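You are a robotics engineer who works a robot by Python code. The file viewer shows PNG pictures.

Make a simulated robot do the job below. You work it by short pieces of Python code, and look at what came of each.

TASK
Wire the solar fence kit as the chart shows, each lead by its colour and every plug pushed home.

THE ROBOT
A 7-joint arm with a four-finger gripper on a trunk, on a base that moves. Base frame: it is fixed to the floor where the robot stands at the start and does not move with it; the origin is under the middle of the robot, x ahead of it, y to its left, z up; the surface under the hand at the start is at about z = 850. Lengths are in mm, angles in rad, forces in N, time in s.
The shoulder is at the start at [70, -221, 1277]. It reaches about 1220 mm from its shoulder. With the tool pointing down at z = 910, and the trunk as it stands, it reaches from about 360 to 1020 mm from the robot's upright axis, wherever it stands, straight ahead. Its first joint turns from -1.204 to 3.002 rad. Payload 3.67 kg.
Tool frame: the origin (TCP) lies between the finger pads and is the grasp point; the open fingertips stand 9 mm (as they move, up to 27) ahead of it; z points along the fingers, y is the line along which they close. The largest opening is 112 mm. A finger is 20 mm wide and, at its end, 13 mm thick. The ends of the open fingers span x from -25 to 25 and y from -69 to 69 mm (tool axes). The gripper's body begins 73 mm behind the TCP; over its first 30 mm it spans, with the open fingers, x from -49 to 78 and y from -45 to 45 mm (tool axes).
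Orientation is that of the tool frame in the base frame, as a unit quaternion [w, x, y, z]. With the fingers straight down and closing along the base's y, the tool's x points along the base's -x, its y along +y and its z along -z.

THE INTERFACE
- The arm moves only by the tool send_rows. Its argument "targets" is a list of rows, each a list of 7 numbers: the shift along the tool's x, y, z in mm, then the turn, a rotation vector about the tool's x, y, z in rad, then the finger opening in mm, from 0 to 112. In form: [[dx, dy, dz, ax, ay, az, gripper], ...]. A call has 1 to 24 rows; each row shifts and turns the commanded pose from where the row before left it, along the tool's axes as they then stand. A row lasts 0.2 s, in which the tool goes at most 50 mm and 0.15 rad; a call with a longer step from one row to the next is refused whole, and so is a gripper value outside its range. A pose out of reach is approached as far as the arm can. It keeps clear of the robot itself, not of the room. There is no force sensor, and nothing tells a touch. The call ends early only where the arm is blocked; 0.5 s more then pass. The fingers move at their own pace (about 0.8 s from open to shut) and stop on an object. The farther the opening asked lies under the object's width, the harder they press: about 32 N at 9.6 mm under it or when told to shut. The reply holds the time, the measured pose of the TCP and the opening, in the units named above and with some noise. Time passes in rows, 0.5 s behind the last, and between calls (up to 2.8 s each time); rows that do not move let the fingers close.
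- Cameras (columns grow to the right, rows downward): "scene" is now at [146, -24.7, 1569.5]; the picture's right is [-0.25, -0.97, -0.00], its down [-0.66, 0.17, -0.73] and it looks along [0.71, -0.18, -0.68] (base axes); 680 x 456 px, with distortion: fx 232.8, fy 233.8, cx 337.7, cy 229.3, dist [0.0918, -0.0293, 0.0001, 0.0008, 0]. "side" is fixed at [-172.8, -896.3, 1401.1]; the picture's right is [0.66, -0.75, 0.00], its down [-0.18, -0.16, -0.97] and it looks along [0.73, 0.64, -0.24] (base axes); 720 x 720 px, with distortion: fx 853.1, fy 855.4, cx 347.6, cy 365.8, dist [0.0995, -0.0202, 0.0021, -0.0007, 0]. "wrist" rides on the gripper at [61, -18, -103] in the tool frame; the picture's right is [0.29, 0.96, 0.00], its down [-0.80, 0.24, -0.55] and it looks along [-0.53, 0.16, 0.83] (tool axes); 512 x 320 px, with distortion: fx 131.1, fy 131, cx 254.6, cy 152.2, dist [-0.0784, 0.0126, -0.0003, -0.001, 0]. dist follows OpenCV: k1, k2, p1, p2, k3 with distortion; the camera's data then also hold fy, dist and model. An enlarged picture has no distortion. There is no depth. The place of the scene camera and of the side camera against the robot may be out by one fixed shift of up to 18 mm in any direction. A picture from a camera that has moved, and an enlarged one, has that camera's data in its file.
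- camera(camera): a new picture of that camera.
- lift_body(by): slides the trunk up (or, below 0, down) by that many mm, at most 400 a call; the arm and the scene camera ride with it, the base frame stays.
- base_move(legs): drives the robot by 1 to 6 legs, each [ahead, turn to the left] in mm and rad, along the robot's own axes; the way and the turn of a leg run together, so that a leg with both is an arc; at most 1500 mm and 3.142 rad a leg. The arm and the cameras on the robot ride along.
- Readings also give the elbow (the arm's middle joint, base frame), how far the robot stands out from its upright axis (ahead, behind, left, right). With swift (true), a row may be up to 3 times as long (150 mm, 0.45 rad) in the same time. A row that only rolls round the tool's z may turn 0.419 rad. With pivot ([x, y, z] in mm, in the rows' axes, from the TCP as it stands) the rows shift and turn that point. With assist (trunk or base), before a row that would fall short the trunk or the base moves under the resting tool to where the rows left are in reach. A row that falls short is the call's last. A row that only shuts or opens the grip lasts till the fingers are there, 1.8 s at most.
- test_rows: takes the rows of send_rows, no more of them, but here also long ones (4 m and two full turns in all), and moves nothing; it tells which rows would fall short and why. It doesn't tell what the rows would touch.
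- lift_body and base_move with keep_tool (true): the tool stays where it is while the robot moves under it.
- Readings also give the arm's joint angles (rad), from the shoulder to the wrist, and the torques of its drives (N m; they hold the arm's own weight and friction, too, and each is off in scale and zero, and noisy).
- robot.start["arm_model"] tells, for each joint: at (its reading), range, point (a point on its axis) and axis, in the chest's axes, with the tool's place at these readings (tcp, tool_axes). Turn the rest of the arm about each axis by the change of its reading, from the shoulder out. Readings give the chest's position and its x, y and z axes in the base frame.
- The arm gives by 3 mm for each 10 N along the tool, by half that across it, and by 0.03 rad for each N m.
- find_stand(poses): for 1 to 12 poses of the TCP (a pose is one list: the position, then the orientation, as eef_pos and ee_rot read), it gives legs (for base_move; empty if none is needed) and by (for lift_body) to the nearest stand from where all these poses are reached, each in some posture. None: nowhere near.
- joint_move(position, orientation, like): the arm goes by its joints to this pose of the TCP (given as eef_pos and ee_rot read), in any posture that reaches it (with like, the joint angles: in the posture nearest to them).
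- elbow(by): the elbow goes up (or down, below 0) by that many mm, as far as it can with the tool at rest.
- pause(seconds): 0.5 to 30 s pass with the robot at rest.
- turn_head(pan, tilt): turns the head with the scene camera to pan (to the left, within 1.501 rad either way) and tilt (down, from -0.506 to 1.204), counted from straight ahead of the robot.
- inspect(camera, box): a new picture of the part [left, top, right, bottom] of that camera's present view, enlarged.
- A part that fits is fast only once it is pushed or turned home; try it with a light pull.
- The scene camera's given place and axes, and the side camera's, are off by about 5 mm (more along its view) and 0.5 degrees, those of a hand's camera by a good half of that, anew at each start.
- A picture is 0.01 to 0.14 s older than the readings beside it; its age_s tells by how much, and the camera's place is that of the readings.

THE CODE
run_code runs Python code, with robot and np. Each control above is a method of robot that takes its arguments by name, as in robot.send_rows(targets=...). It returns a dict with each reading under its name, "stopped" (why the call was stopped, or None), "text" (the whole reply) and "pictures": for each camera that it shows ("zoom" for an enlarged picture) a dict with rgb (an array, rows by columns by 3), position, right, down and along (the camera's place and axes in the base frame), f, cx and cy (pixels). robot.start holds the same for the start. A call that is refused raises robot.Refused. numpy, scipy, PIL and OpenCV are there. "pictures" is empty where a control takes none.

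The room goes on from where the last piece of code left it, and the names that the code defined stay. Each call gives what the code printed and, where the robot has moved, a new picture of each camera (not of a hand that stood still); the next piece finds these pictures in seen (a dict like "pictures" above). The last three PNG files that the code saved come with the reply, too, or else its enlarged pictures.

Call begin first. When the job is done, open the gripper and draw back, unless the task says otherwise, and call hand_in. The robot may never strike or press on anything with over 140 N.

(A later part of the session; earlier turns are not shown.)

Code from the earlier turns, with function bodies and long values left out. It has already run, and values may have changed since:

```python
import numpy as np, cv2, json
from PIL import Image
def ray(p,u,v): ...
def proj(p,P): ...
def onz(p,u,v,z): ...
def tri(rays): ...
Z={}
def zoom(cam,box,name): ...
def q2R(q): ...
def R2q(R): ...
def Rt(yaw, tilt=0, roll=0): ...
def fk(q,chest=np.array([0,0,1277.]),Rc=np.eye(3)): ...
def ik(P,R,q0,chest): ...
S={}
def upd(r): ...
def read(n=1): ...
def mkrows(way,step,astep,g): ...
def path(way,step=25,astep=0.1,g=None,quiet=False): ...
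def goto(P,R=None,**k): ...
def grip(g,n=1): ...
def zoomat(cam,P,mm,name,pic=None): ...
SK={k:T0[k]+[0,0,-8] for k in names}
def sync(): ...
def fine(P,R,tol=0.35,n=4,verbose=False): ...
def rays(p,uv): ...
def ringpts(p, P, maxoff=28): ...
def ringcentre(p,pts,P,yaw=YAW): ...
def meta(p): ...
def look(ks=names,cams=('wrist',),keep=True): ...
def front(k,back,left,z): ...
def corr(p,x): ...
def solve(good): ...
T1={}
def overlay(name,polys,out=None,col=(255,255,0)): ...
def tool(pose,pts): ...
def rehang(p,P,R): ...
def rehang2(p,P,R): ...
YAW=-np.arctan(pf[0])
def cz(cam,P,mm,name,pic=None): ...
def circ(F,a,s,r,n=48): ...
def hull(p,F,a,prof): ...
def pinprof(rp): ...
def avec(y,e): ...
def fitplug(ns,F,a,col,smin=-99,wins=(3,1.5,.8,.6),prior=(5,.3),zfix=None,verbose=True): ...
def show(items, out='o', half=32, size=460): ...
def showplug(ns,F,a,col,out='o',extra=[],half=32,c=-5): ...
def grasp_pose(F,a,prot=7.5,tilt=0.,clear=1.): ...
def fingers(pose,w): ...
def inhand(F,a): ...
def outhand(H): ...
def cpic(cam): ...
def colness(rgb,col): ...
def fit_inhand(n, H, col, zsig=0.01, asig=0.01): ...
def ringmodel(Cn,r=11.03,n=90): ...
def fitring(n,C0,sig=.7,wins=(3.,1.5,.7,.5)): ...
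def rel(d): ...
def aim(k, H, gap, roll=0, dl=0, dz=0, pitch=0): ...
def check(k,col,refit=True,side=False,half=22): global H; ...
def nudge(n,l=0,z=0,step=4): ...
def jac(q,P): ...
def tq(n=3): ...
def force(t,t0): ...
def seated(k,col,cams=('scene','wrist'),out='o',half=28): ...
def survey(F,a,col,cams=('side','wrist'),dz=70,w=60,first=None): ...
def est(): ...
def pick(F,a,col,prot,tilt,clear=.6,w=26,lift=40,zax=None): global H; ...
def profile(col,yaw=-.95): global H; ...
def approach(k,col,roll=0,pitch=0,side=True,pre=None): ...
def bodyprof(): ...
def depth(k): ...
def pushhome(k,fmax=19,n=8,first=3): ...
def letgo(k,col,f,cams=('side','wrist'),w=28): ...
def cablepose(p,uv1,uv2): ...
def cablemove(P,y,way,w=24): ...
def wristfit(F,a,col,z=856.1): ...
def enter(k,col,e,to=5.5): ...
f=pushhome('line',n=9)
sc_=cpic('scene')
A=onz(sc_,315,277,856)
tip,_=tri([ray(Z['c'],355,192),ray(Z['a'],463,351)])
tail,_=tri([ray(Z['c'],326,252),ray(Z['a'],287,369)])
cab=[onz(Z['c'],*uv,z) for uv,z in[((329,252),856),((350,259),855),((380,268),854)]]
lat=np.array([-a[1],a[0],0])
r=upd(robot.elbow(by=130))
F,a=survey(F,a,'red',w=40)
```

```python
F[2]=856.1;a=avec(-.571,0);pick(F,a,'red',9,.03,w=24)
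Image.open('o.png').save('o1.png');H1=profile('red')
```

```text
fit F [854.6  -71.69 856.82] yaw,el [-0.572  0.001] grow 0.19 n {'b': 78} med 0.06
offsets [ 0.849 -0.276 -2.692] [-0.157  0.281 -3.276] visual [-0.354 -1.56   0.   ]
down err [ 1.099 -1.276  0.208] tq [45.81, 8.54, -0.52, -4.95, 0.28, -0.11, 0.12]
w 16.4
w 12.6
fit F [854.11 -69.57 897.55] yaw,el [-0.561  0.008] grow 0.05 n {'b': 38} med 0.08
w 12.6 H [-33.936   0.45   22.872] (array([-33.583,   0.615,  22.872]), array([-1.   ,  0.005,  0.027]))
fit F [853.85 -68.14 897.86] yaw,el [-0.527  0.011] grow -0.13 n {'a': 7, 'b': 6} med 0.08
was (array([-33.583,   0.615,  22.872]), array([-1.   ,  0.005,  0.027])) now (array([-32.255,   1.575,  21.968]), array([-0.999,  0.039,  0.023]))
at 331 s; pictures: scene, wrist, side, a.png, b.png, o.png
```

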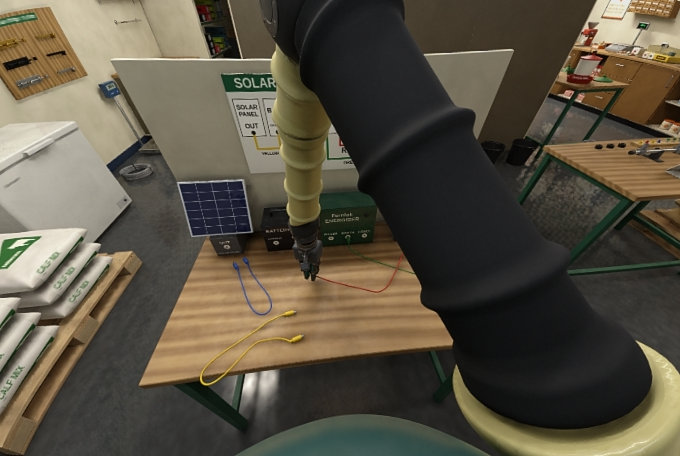

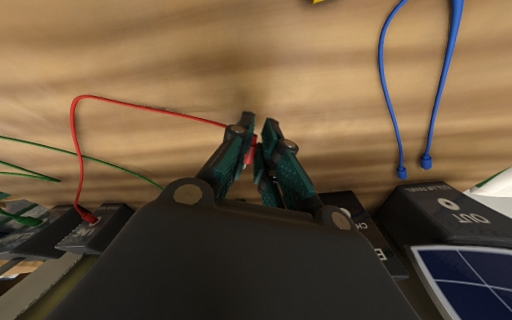

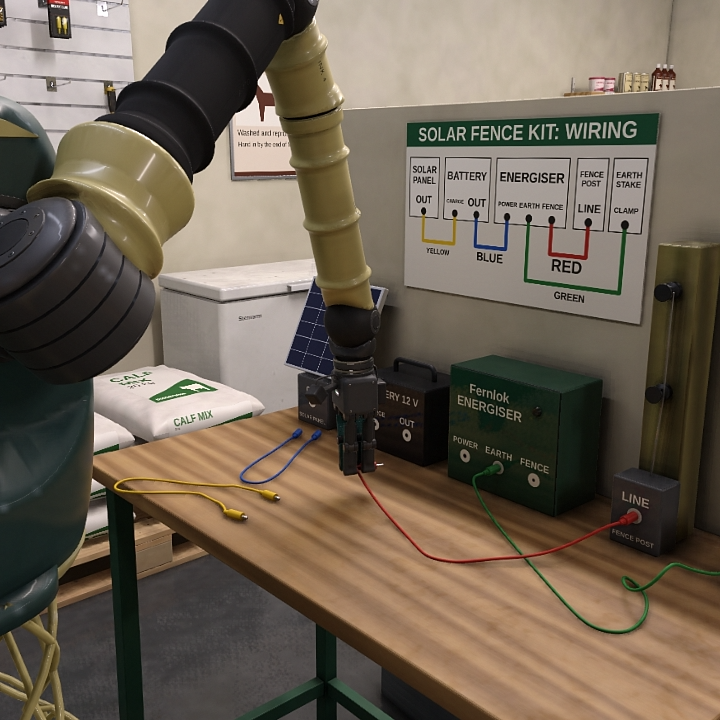

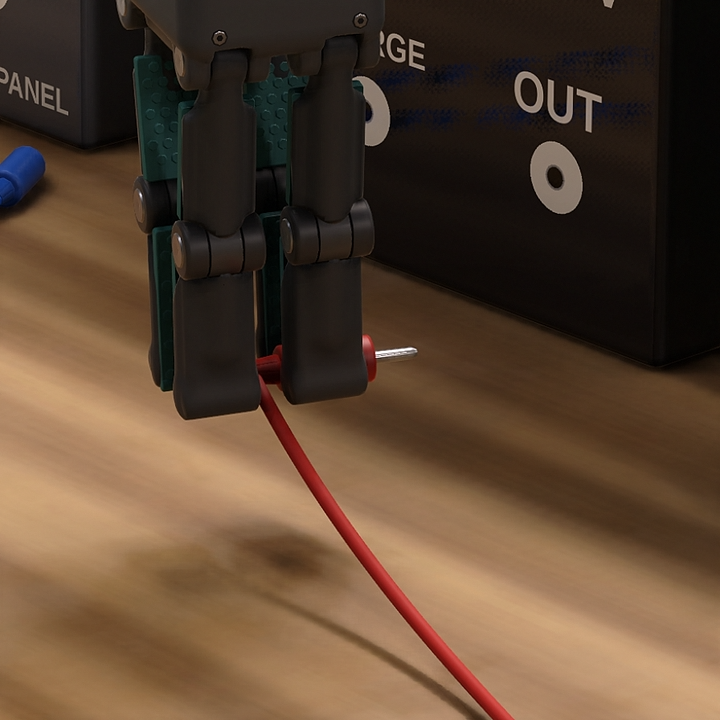

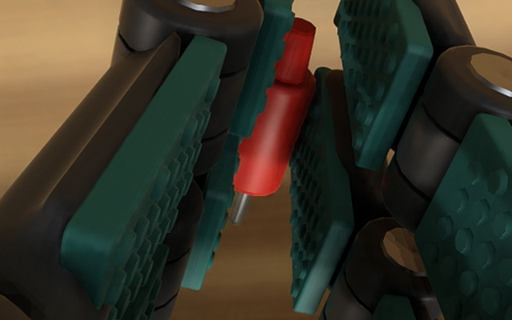

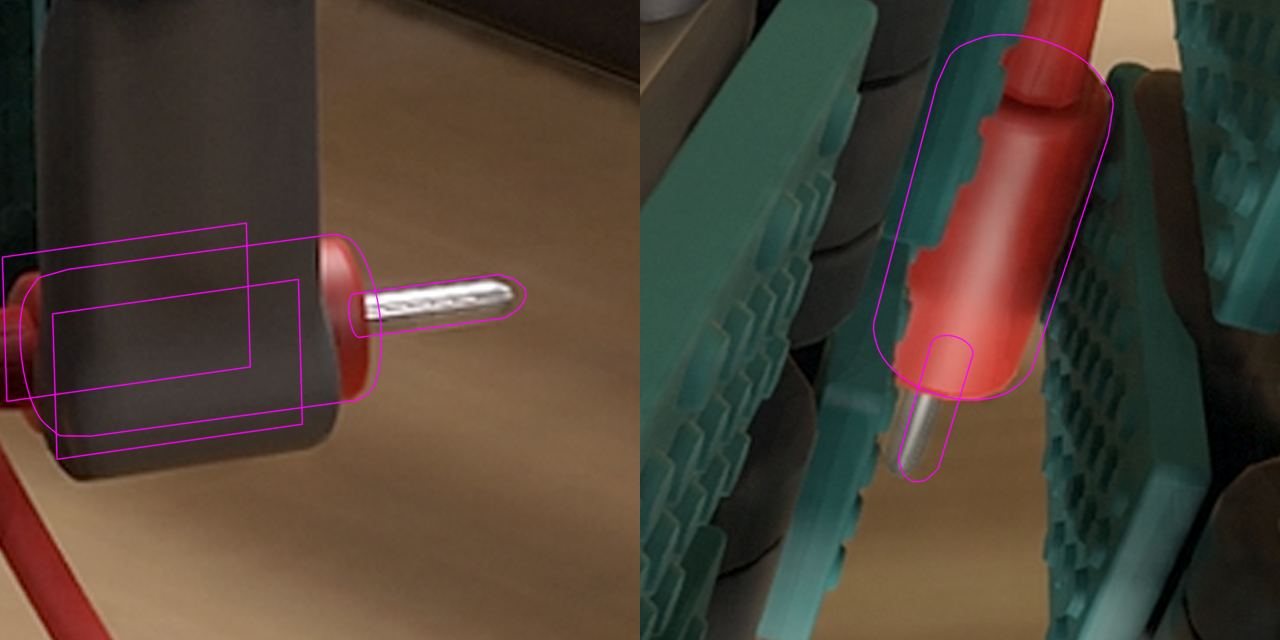

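```python
H=(np.array([-32.9,.4,22.1]),np.array([-.9996,0,.028]));H=fit_inhand('b',H,'red');print(H)
ROLL=.66
P,R=aim('fence',H,70,ROLL)
way=[(np.array([815,-120,975.]),Rt(-.3,.03,.15)),(np.array([815,-230,975.]),Rt(YAW,.03,.5)),(P+[0,0,25],R)]
rows,_=mkrows(way+[aim('fence',H,-14,ROLL)],100,.5,0);print(robot.test_rows(targets=rows)['text'])
path(way,step=14,astep=.07);read(1)
cz('side',SK['fence']+[-40,0,50],170,'a');cz('scene',SK['fence']+[-60,0,30],200,'c')
```

```text
fit F [853.65 -69.35 898.08] yaw,el [-0.566  0.008] grow 0.02 n {'b': 38} med 0.08
(array([-32.992,   0.492,  22.1  ]), array([-1.   ,  0.   ,  0.027]))
every row is in reach
at [ 843.1 -293.3  937.6] err [-0.263 -1.349 -3.431] [-0.003 -0.003 -0.002] w 12.6 q [2.182, 0.89, 0.356, 1.897, -0.351, -0.478, -0.014] chest [160.5, -2.6, 1278.1]
at 336 s; pictures: scene, wrist, side, a.png, c.png
```

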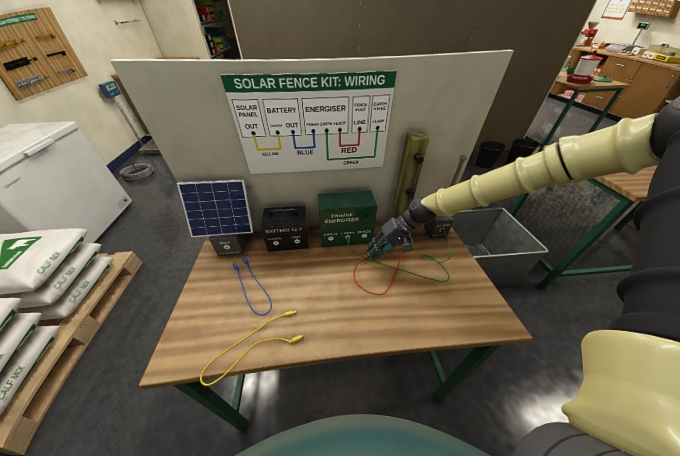

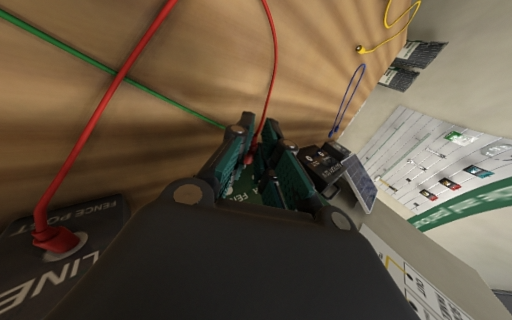

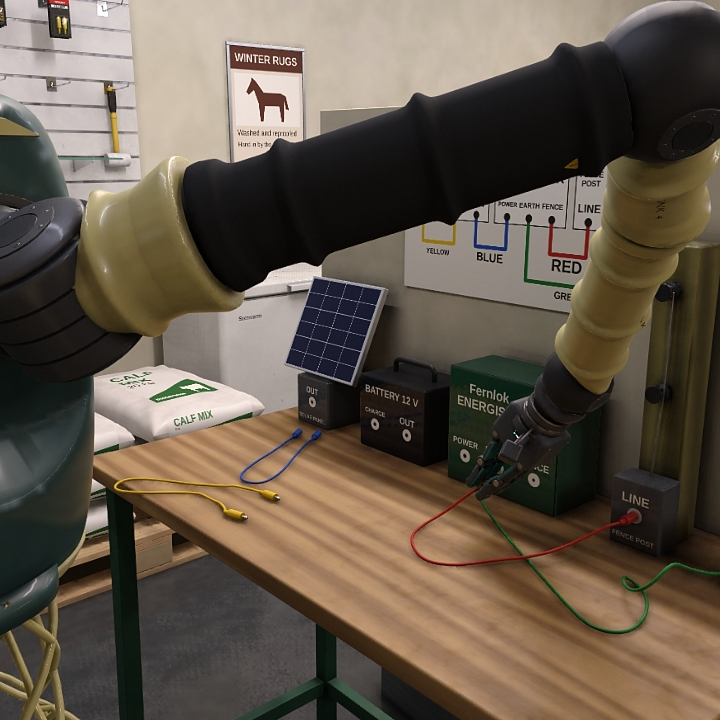

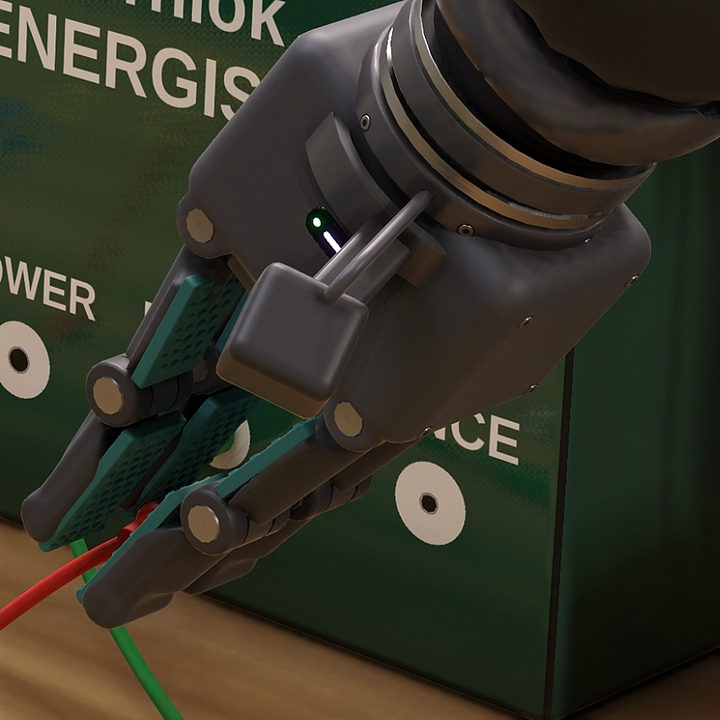

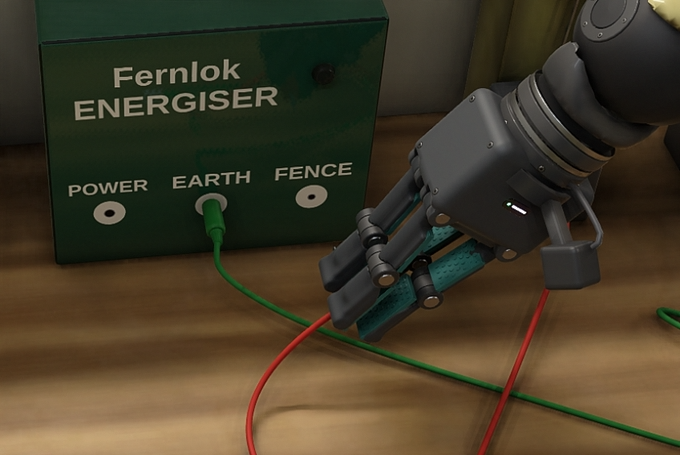

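```python
cz('wrist',outhand(H)[0],30,'b');H1=fit_inhand('b',H,'red');print(H1);H=H1
e=approach('fence','red',roll=ROLL,side=False);t0=tq(4)
```

```text
fit F [ 879.18 -283.54  922.06] yaw,el [-0.139  0.081] grow -0.01 n {'b': 32} med 0.09
(array([-33.385,   0.593,  22.1  ]), array([-0.998,  0.049, -0.036]))
at [ 891.7 -298.   915.5] err [ 2.344  0.482 -1.682] [-0.003 -0.002  0.   ] w 12.6 q [2.056, 0.843, 0.445, 1.733, -0.288, -0.581, -0.047] chest [160.5, -2.4, 1278.1]
camalt(n,l,z) [-1.308 -0.191 -0.453] ring-SK [-0.453 -0.012  0.601] 65 
TIP-RING (n,l,z) [-21.399   1.069  -1.973] axis [0.999 0.002 0.033]
moved [ 8.1   -1.589  1.8  ] S-C [ 0.827  0.254 -1.261] w 12.6 tq [43.98, -11.59, 15.03, -3.1, 0.84, -0.25, 0.01]
camalt(n,l,z) [0.296 0.679 0.484] ring-SK [-1.048 -1.104  0.535] 59 
TIP-RING (n,l,z) [-12.707   0.607  -0.087] axis [0.999 0.002 0.033]
moved [ 9.324  1.916 -0.3  ] S-C [ 1.445  2.594 -1.622] w 12.6 tq [44.46, -10.99, 14.77, -3.58, 0.71, -0.31, 0.17]
camalt(n,l,z) [-1.589 -1.    -1.716] ring-SK [-0.458  0.312  1.571] 49 
TIP-RING (n,l,z) [-3.972  1.106 -1.423] axis [0.999 0.002 0.033]
at 343 s; pictures: scene, wrist, side, b.png, o.png
```

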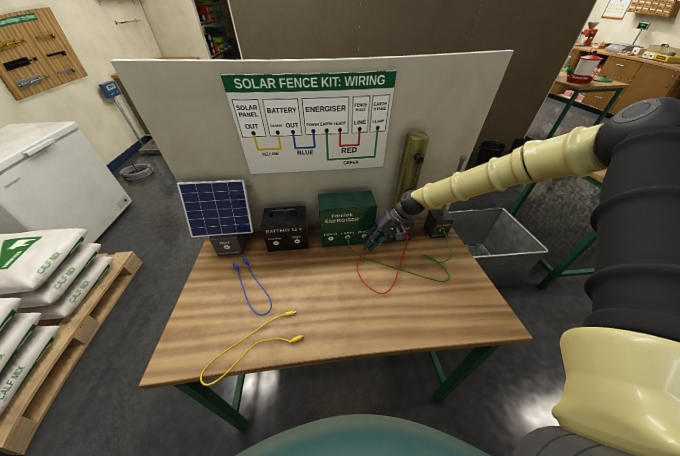

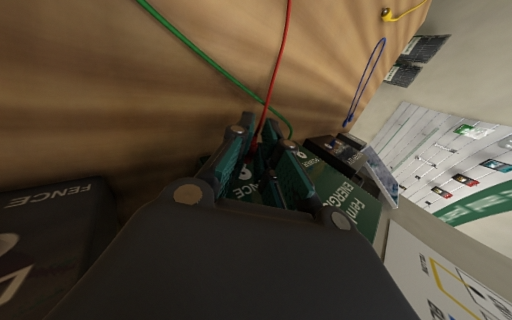

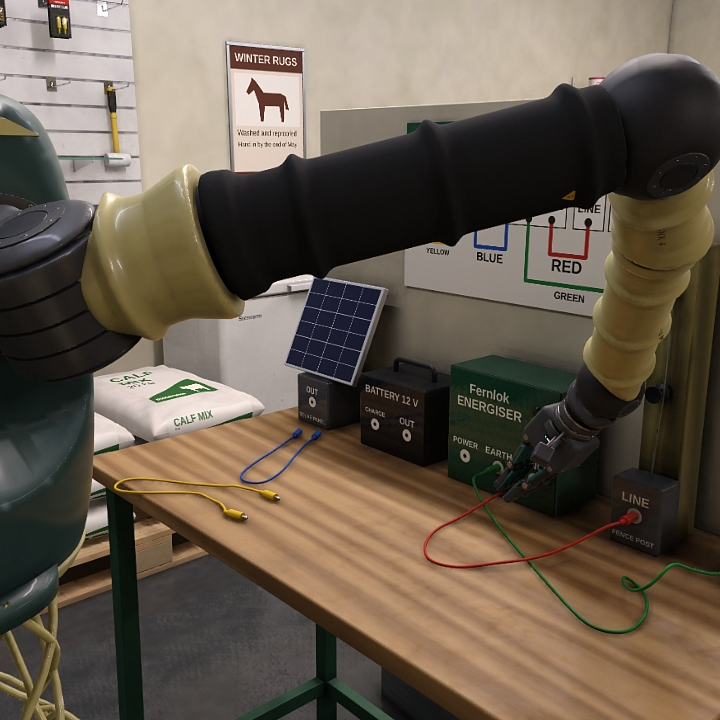

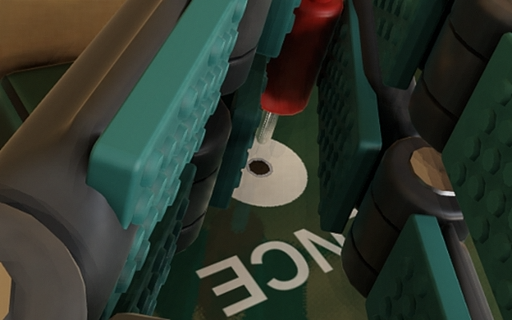

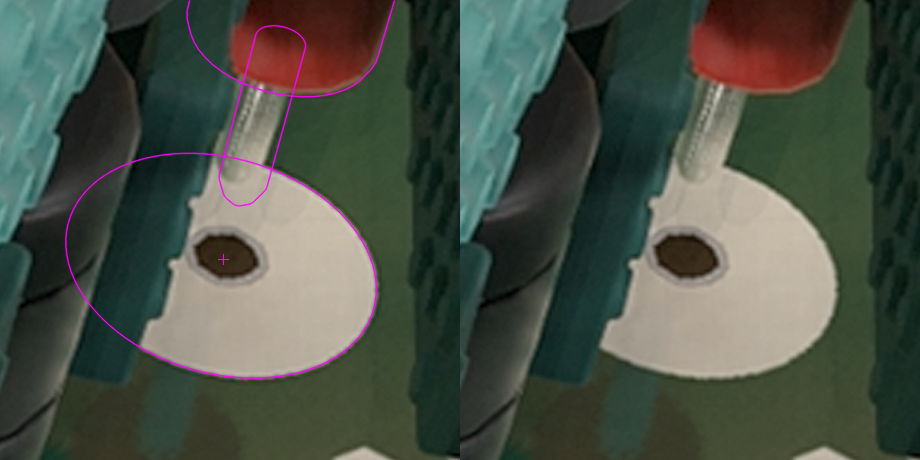

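```python
nudge(-25,0,0,step=6)
H=(np.array([-32.992,.492,22.1]),np.array([-.9996,0,.027]))
F,a=outhand(H);cz('wrist',F,30,'b');cz('scene',F,30,'c');showplug('bc',F,a,'red',half=20,c=0)
```

```text
moved [-25.534  -2.98   -0.9  ] S-C [ 1.01  -0.372 -2.522] w 12.6 tq [43.08, -12.94, 14.86, -3.23, 0.71, -0.15, 0.1]
at 344 s; pictures: scene, wrist, side, b.png, c.png, o.png
```

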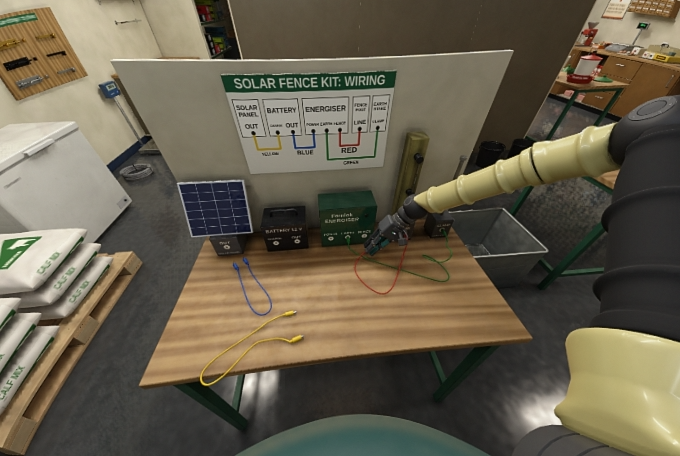

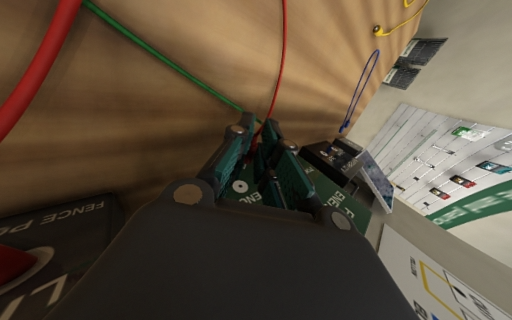

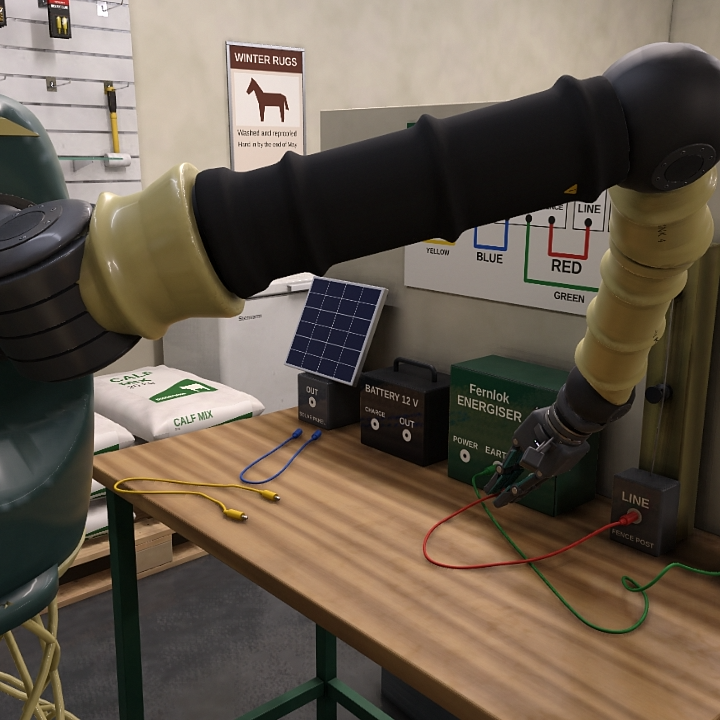

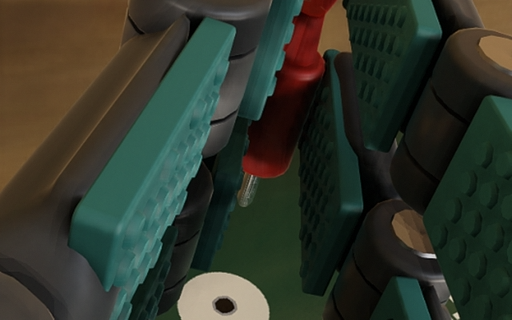

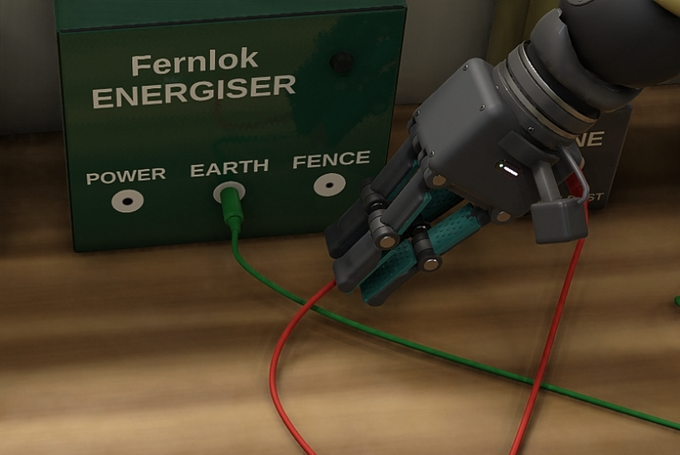

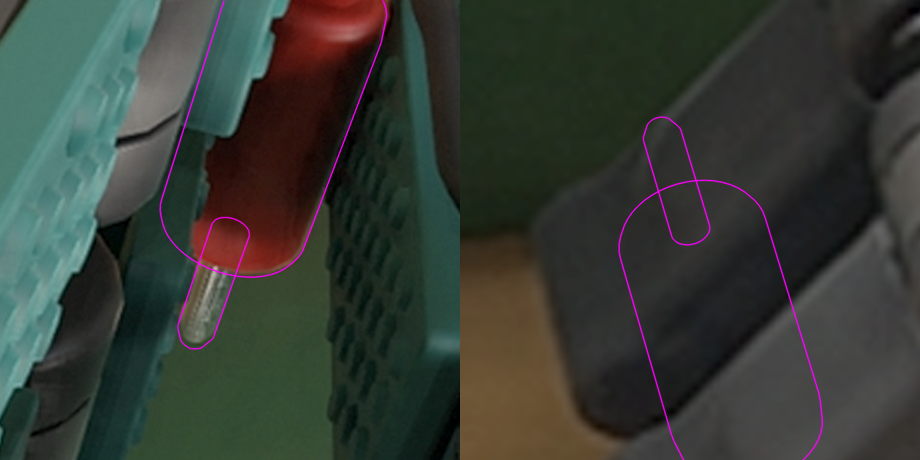

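```python
_fit0=fit_inhand
def fit_inhand(n,H,col):
    H1=_fit0(n,H,col,asig=.005)
    if np.linalg.norm(H1[1]-H[1])>.015: print('axis jump, kept old');return H
    return H1
e=approach('fence','red',roll=ROLL,side=False);t0=tq(4)
```

```text
at [ 889.9 -298.2  913.8] err [ 0.988  0.146 -2.225] [-0.005 -0.001  0.006] w 12.6 q [2.063, 0.848, 0.436, 1.756, -0.295, -0.532, -0.077] chest [160.8, -0.7, 1278.1]
camalt(n,l,z) [ 0.17  -0.251  0.22 ] ring-SK [-1.197 -0.717  1.361] 62 
TIP-RING (n,l,z) [-22.198   1.183  -3.164] axis [1.    0.006 0.002]
moved [11.51  -0.706  3.   ] S-C [ 1.973  0.481 -1.356] w 12.6 tq [43.7, -11.23, 15.31, -3.0, 0.85, -0.17, 0.13]
camalt(n,l,z) [-1.173 -0.035 -0.98 ] ring-SK [ 0.087 -0.689  1.125] 53 
TIP-RING (n,l,z) [-11.972   0.449   0.071] axis [1.    0.006 0.002]
moved [ 6.875  0.663 -0.1  ] S-C [ 0.876  1.458 -1.407] w 12.6 tq [44.24, -11.4, 14.7, -3.22, 0.72, -0.14, 0.09]
camalt(n,l,z) [0.524 0.102 0.12 ] ring-SK [-1.38  -1.278  1.606] 43 
TIP-RING (n,l,z) [-3.63   1.7   -0.509] axis [1.    0.006 0.002]
at 351 s; pictures: scene, wrist, side, b.png, o.png
```

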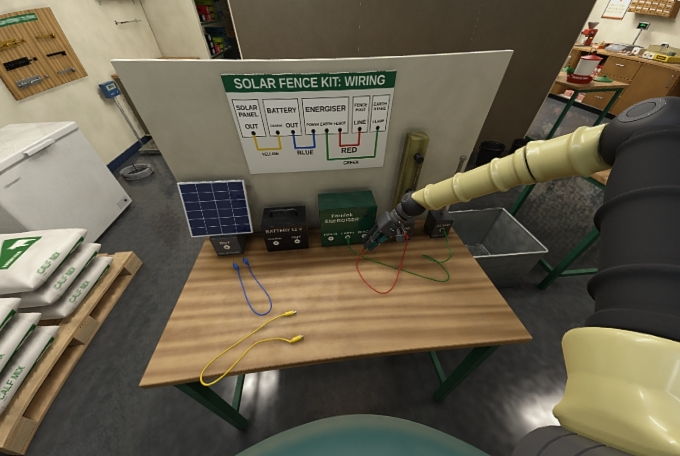

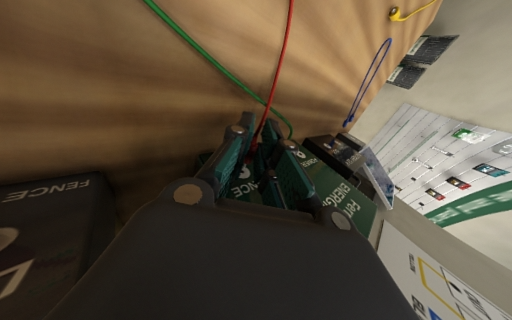

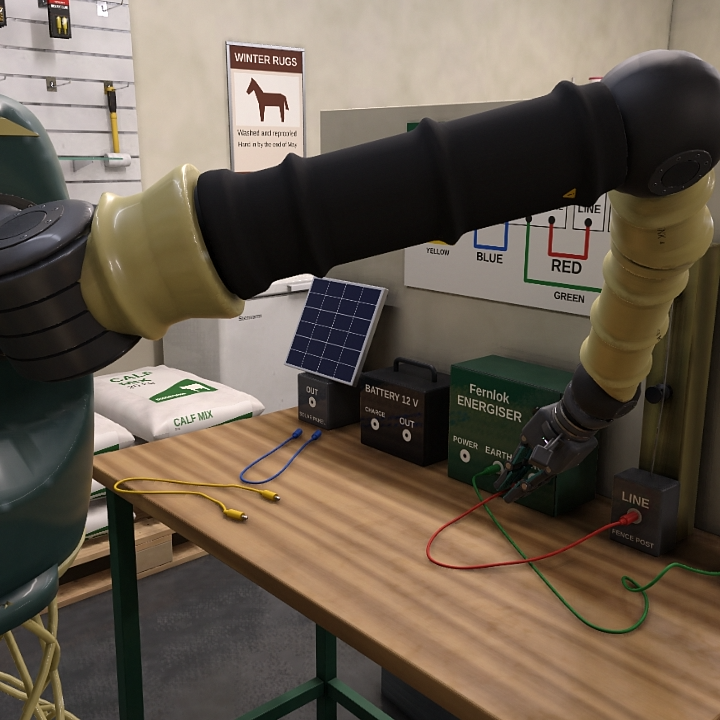

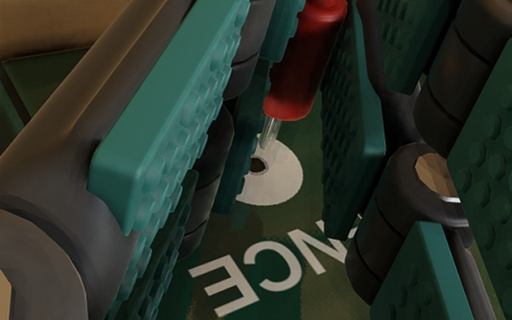

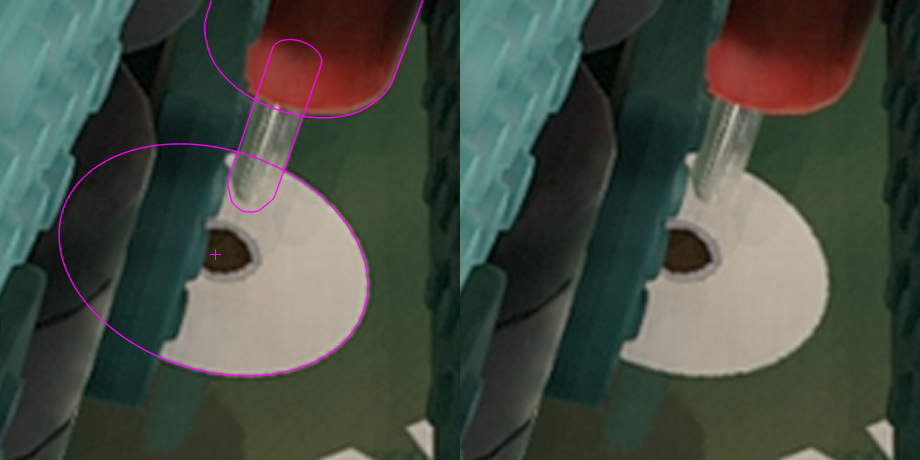

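```python
nudge(3.2,-.9,0,step=2);e=check('fence','red',refit=False,half=14)
cz('scene',SK['fence'],30,'c')
```

```text
moved [ 4.241 -0.717  0.1  ] S-C [ 2.03   1.556 -1.407] w 12.6 tq [43.69, -11.09, 15.19, -3.99, 0.86, -0.23, 0.08]
camalt(n,l,z) [-0.537 -0.249 -2.58 ] ring-SK [-0.121 -1.09   1.917] 44 
TIP-RING (n,l,z) [-0.535  0.71  -0.82 ] axis [1.    0.006 0.002]
at 352 s; pictures: scene, wrist, side, b.png, o.png, c.png
```

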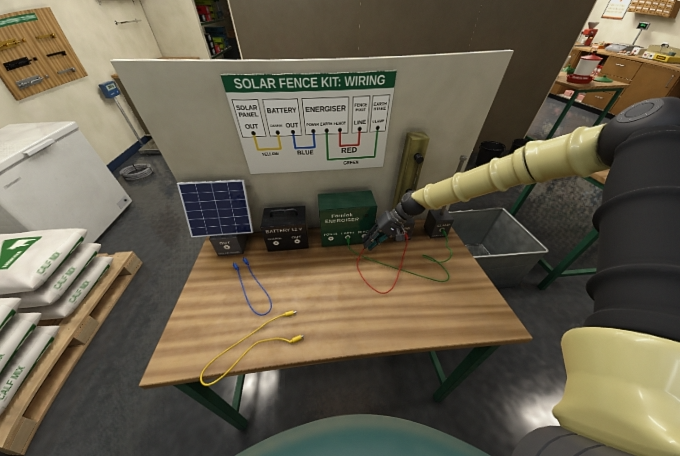

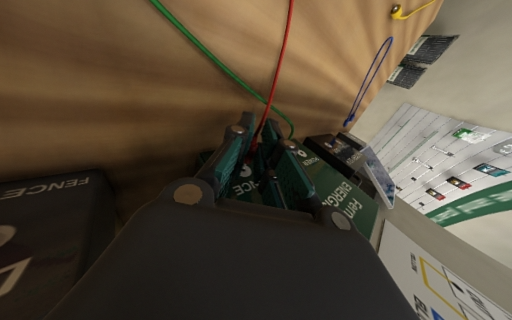

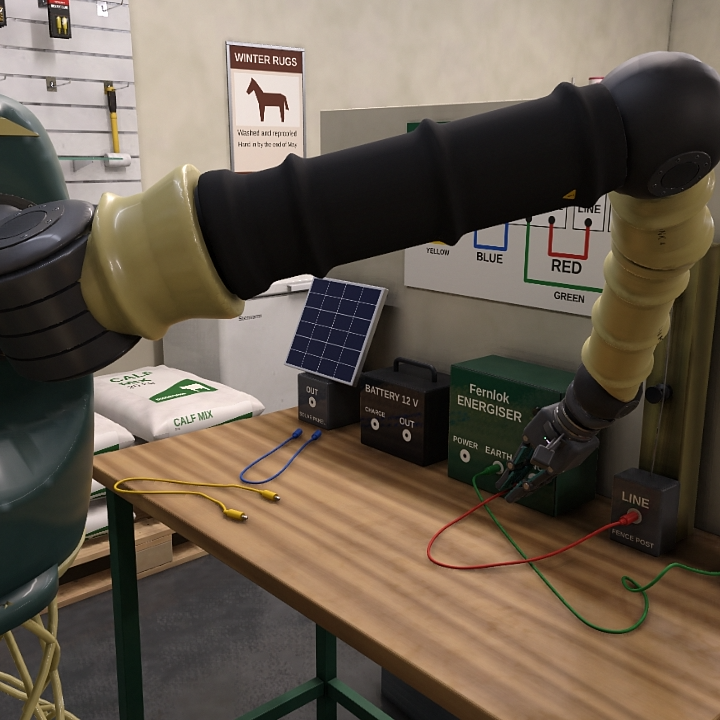

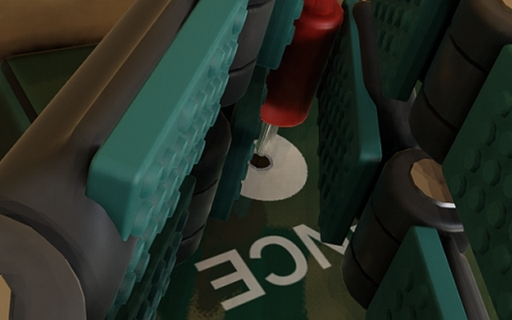

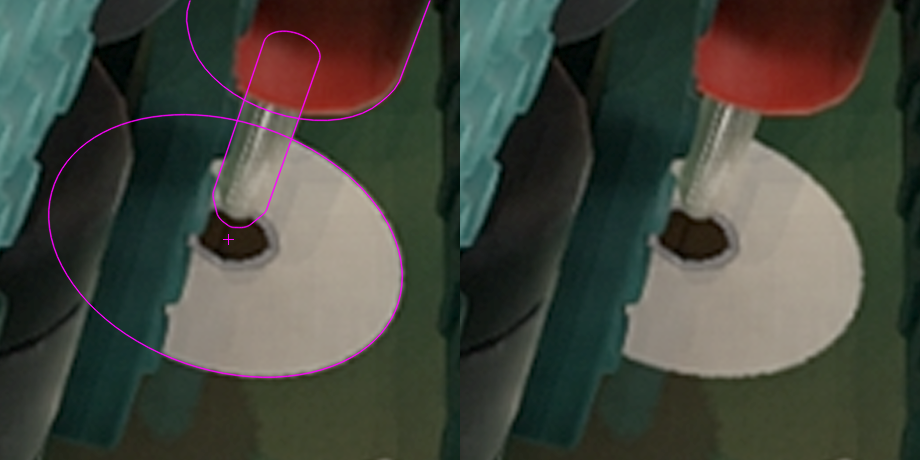

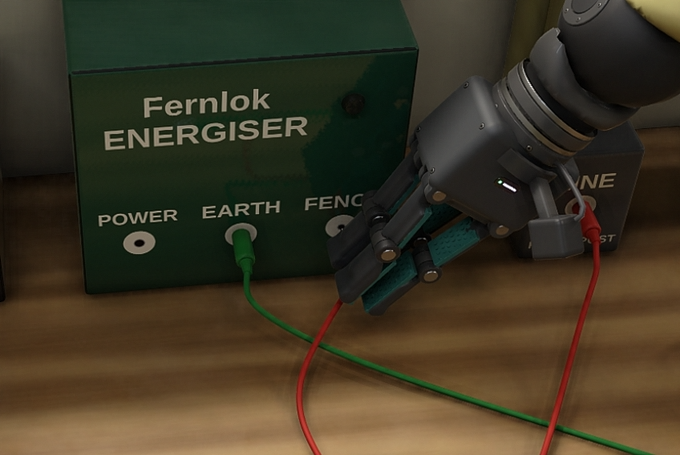

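```python
nudge(.8,-.35,.45,step=1);e=check('fence','red',refit=False,half=14);Image.open('o.png').save('o1.png')
nudge(3.5,0,0,step=1);f=force(tq(3),t0)[0];print(f)
if f[0]<6: nudge(2.5,0,0,step=1);print(force(tq(3),t0)[0])
e=check('fence','red',refit=False,half=14)
```

```text
moved [0.  0.  0.1] S-C [ 1.23   1.906 -1.757] w 12.6 tq [43.94, -11.78, 15.11, -2.95, 0.82, -0.15, 0.09]
camalt(n,l,z) [-0.537 -0.249 -2.58 ] ring-SK [-0.118 -1.159  1.986] 44 
TIP-RING (n,l,z) [-0.538  0.779 -0.789] axis [1.    0.006 0.002]
moved [ 2.828 -0.007 -0.8  ] S-C [ 0.559  1.899 -2.557] w 12.6 tq [44.69, -10.85, 14.44, -4.63, 0.73, 0.18, 0.16]
[ 1.612 -1.713  0.407]
moved [ 1.965 -0.33   0.6  ] S-C [ 0.024  1.569 -1.957] w 12.6 tq [43.06, -10.32, 13.44, -6.51, 0.47, 0.35, 0.18]
[ 2.591 -3.471 -0.618]
camalt(n,l,z) [-0.509  0.333 -0.608] ring-SK [-1.224 -1.391  1.558] 39 
TIP-RING (n,l,z) [ 5.355  0.743 -0.622] axis [1.    0.007 0.002]
at 358 s; pictures: scene, wrist, side, o1.png, b.png, o.png
```

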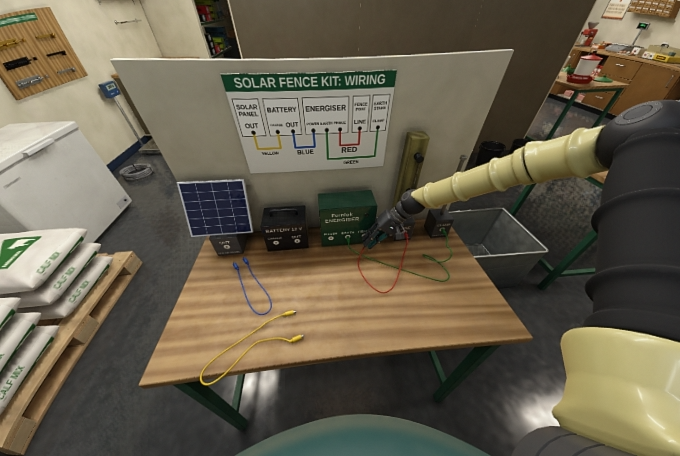

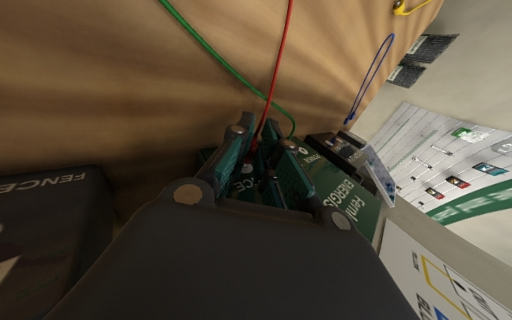

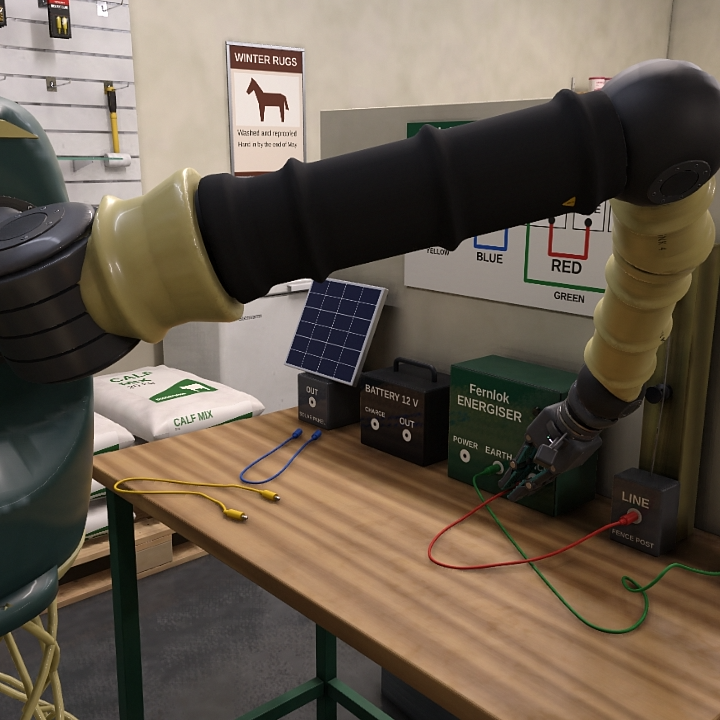

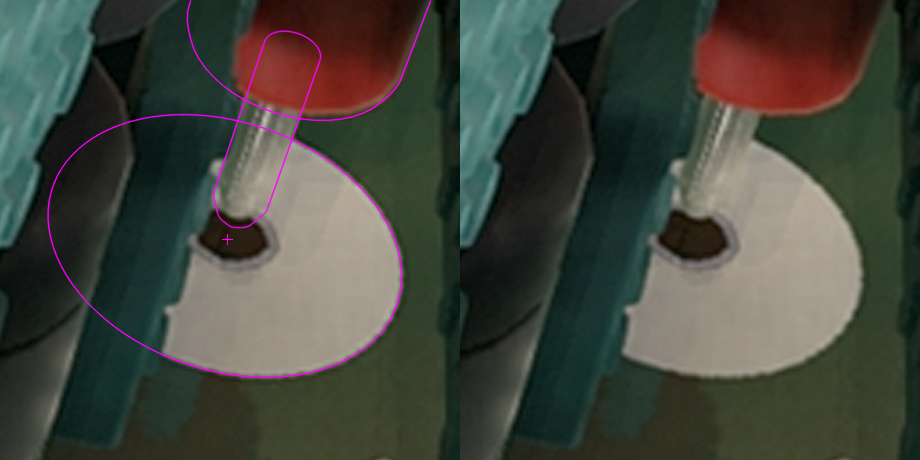

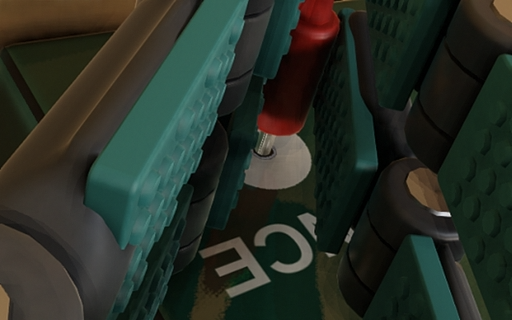

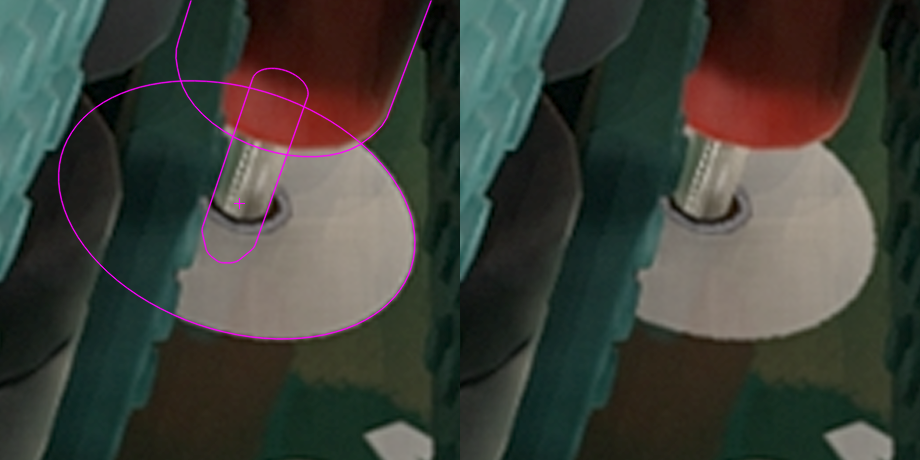

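```python
nudge(2,.4,0,step=1);f=pushhome('fence',n=9);e=check('fence','red',refit=False,half=16);cz('scene',SK['fence']+[0,-40,60],130,'c');print(S['r']['elbow'])
```

```text
moved [3.042 0.629 0.5  ] S-C [ 1.066  1.798 -1.557] w 12.6 tq [44.64, -9.24, 13.51, -6.33, 0.37, 0.72, 0.16]
depth [ 8.5 -0.5  0.5] F [ 6.1 -3.9 -0.3] res [ 0.2  0.4  0.2  0.3 -0.   0.   0.1] 12.6
depth [9.6 0.7 0.3] F [ 8.1 -3.6 -0.1] res [ 0.5  0.4  0.1  0.4 -0.   0.   0.1] 12.6
depth [10.   0.7  0.3] F [ 9.1 -2.6 -0.6] res [ 0.6  0.6  0.   0.5 -0.   0.1  0. ] 12.6
depth [12.6 -0.1  0.4] F [ 8.4 -3.2  1. ] res [-0.1  0.1  0.1  0.   0.  -0.   0. ] 12.6
depth [14.9 -0.5  1. ] F [ 8.9 -2.7  0.9] res [ 0.8  0.6  0.   0.6 -0.   0.1  0. ] 12.6
depth [15.5  0.1 -0.1] F [17.1 -4.1  2.4] res [ 0.6  0.2 -0.   0.3 -0.   0.   0. ] 12.6
depth [15.5 -0.  -0.1] F [20.  -4.4  0.9] res [ 0.4  0.5 -0.   0.4 -0.1  0.  -0. ] 12.6
camalt(n,l,z) [ 0.073 -0.226 -1.533] ring-SK [ 0.129 -1.025  1.023] 10 
TIP-RING (n,l,z) [15.354  1.124 -0.375] axis [ 1.     0.013 -0.011]
[571.1, -594.6, 1402.5]
at 369 s; pictures: scene, wrist, side, b.png, o.png, c.png
```

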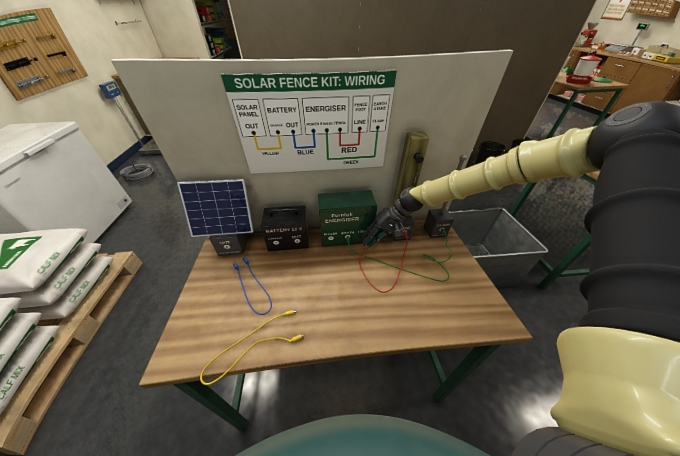

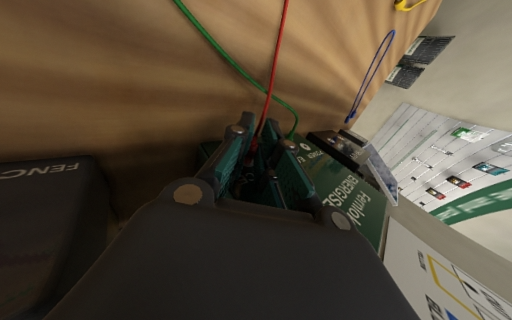

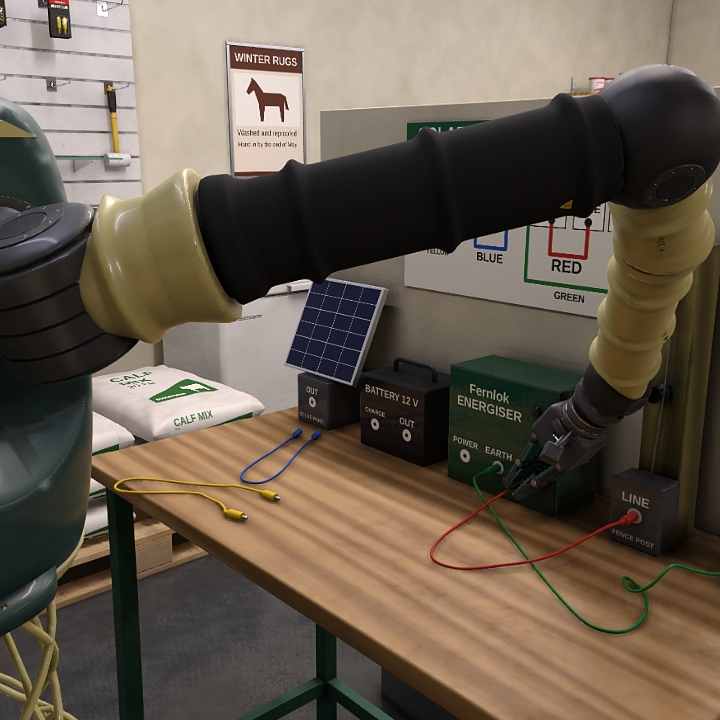

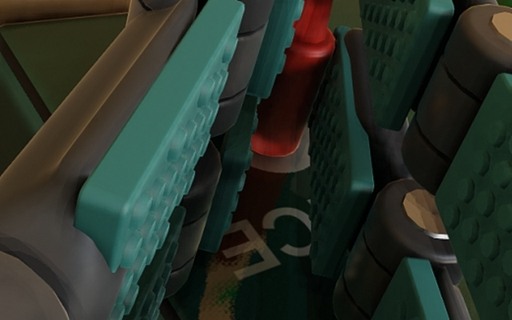

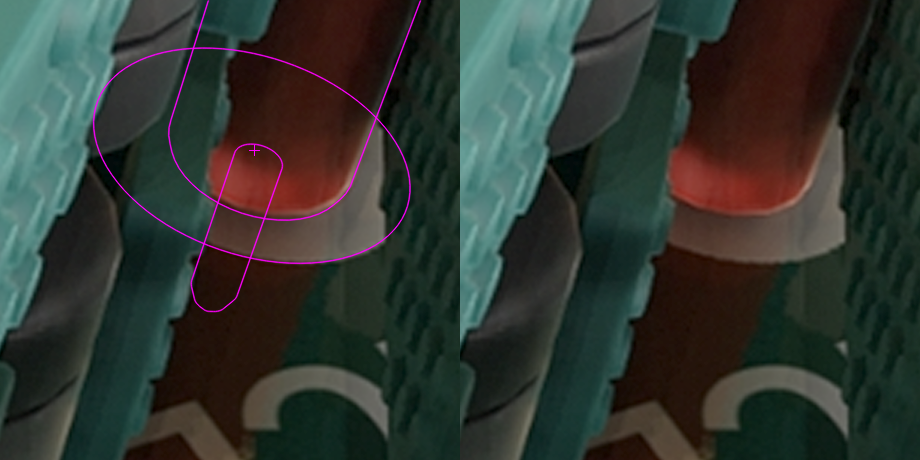

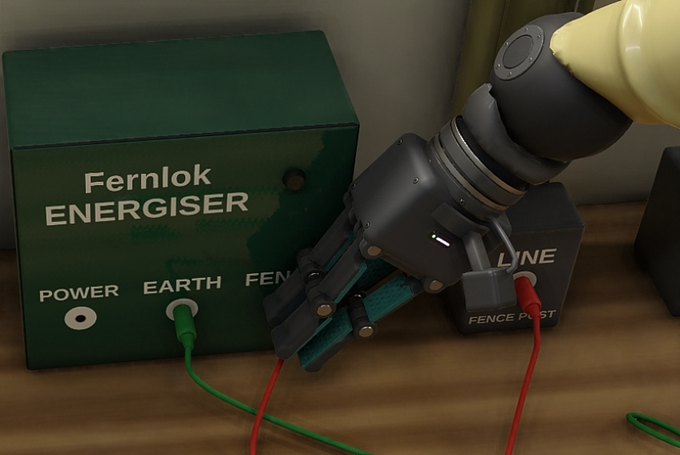

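```python
letgo('fence','red',f)
goto([820,-250,1010],Rt(YAW,0,0),step=20,astep=.08);r=upd(robot.elbow(by=120));print(r['joint angles'],r['elbow']);read(1)
seated('fence','red',cams=('side','scene'),out='o1')
cz('scene',T1['b1']*.5+T1['b2']*.5,90,'c');cz('side',T1['b1']*.5+T1['b2']*.5,90,'a')
```

```text
pull [-5.1 -7.5  3.7] [15.2  0.   0.2]
w 27.7
at [ 890.3 -347.9  977.4] err [ 2.914 -1.219 -0.484] [-0.005  0.     0.003] w 27.7 q [2.217, 0.909, 0.368, 1.754, -0.326, -0.656, -0.045] chest [160.4, -1.4, 1275.2]
at [ 822.9 -250.  1007.3] err [ 2.9  0.  -2.7] [-0.002 -0.006  0.001] w 27.7 q [2.442, 0.173, 0.07, 2.023, -0.419, -0.449, 0.459] chest [160.2, -1.6, 1278.3]
[2.449, 0.094, 0.012, 2.023, -0.195, -0.426, 0.264] [586.8, -271.5, 1650.2]
at 379 s; pictures: scene, wrist, side, o1.png, c.png, a.png
```

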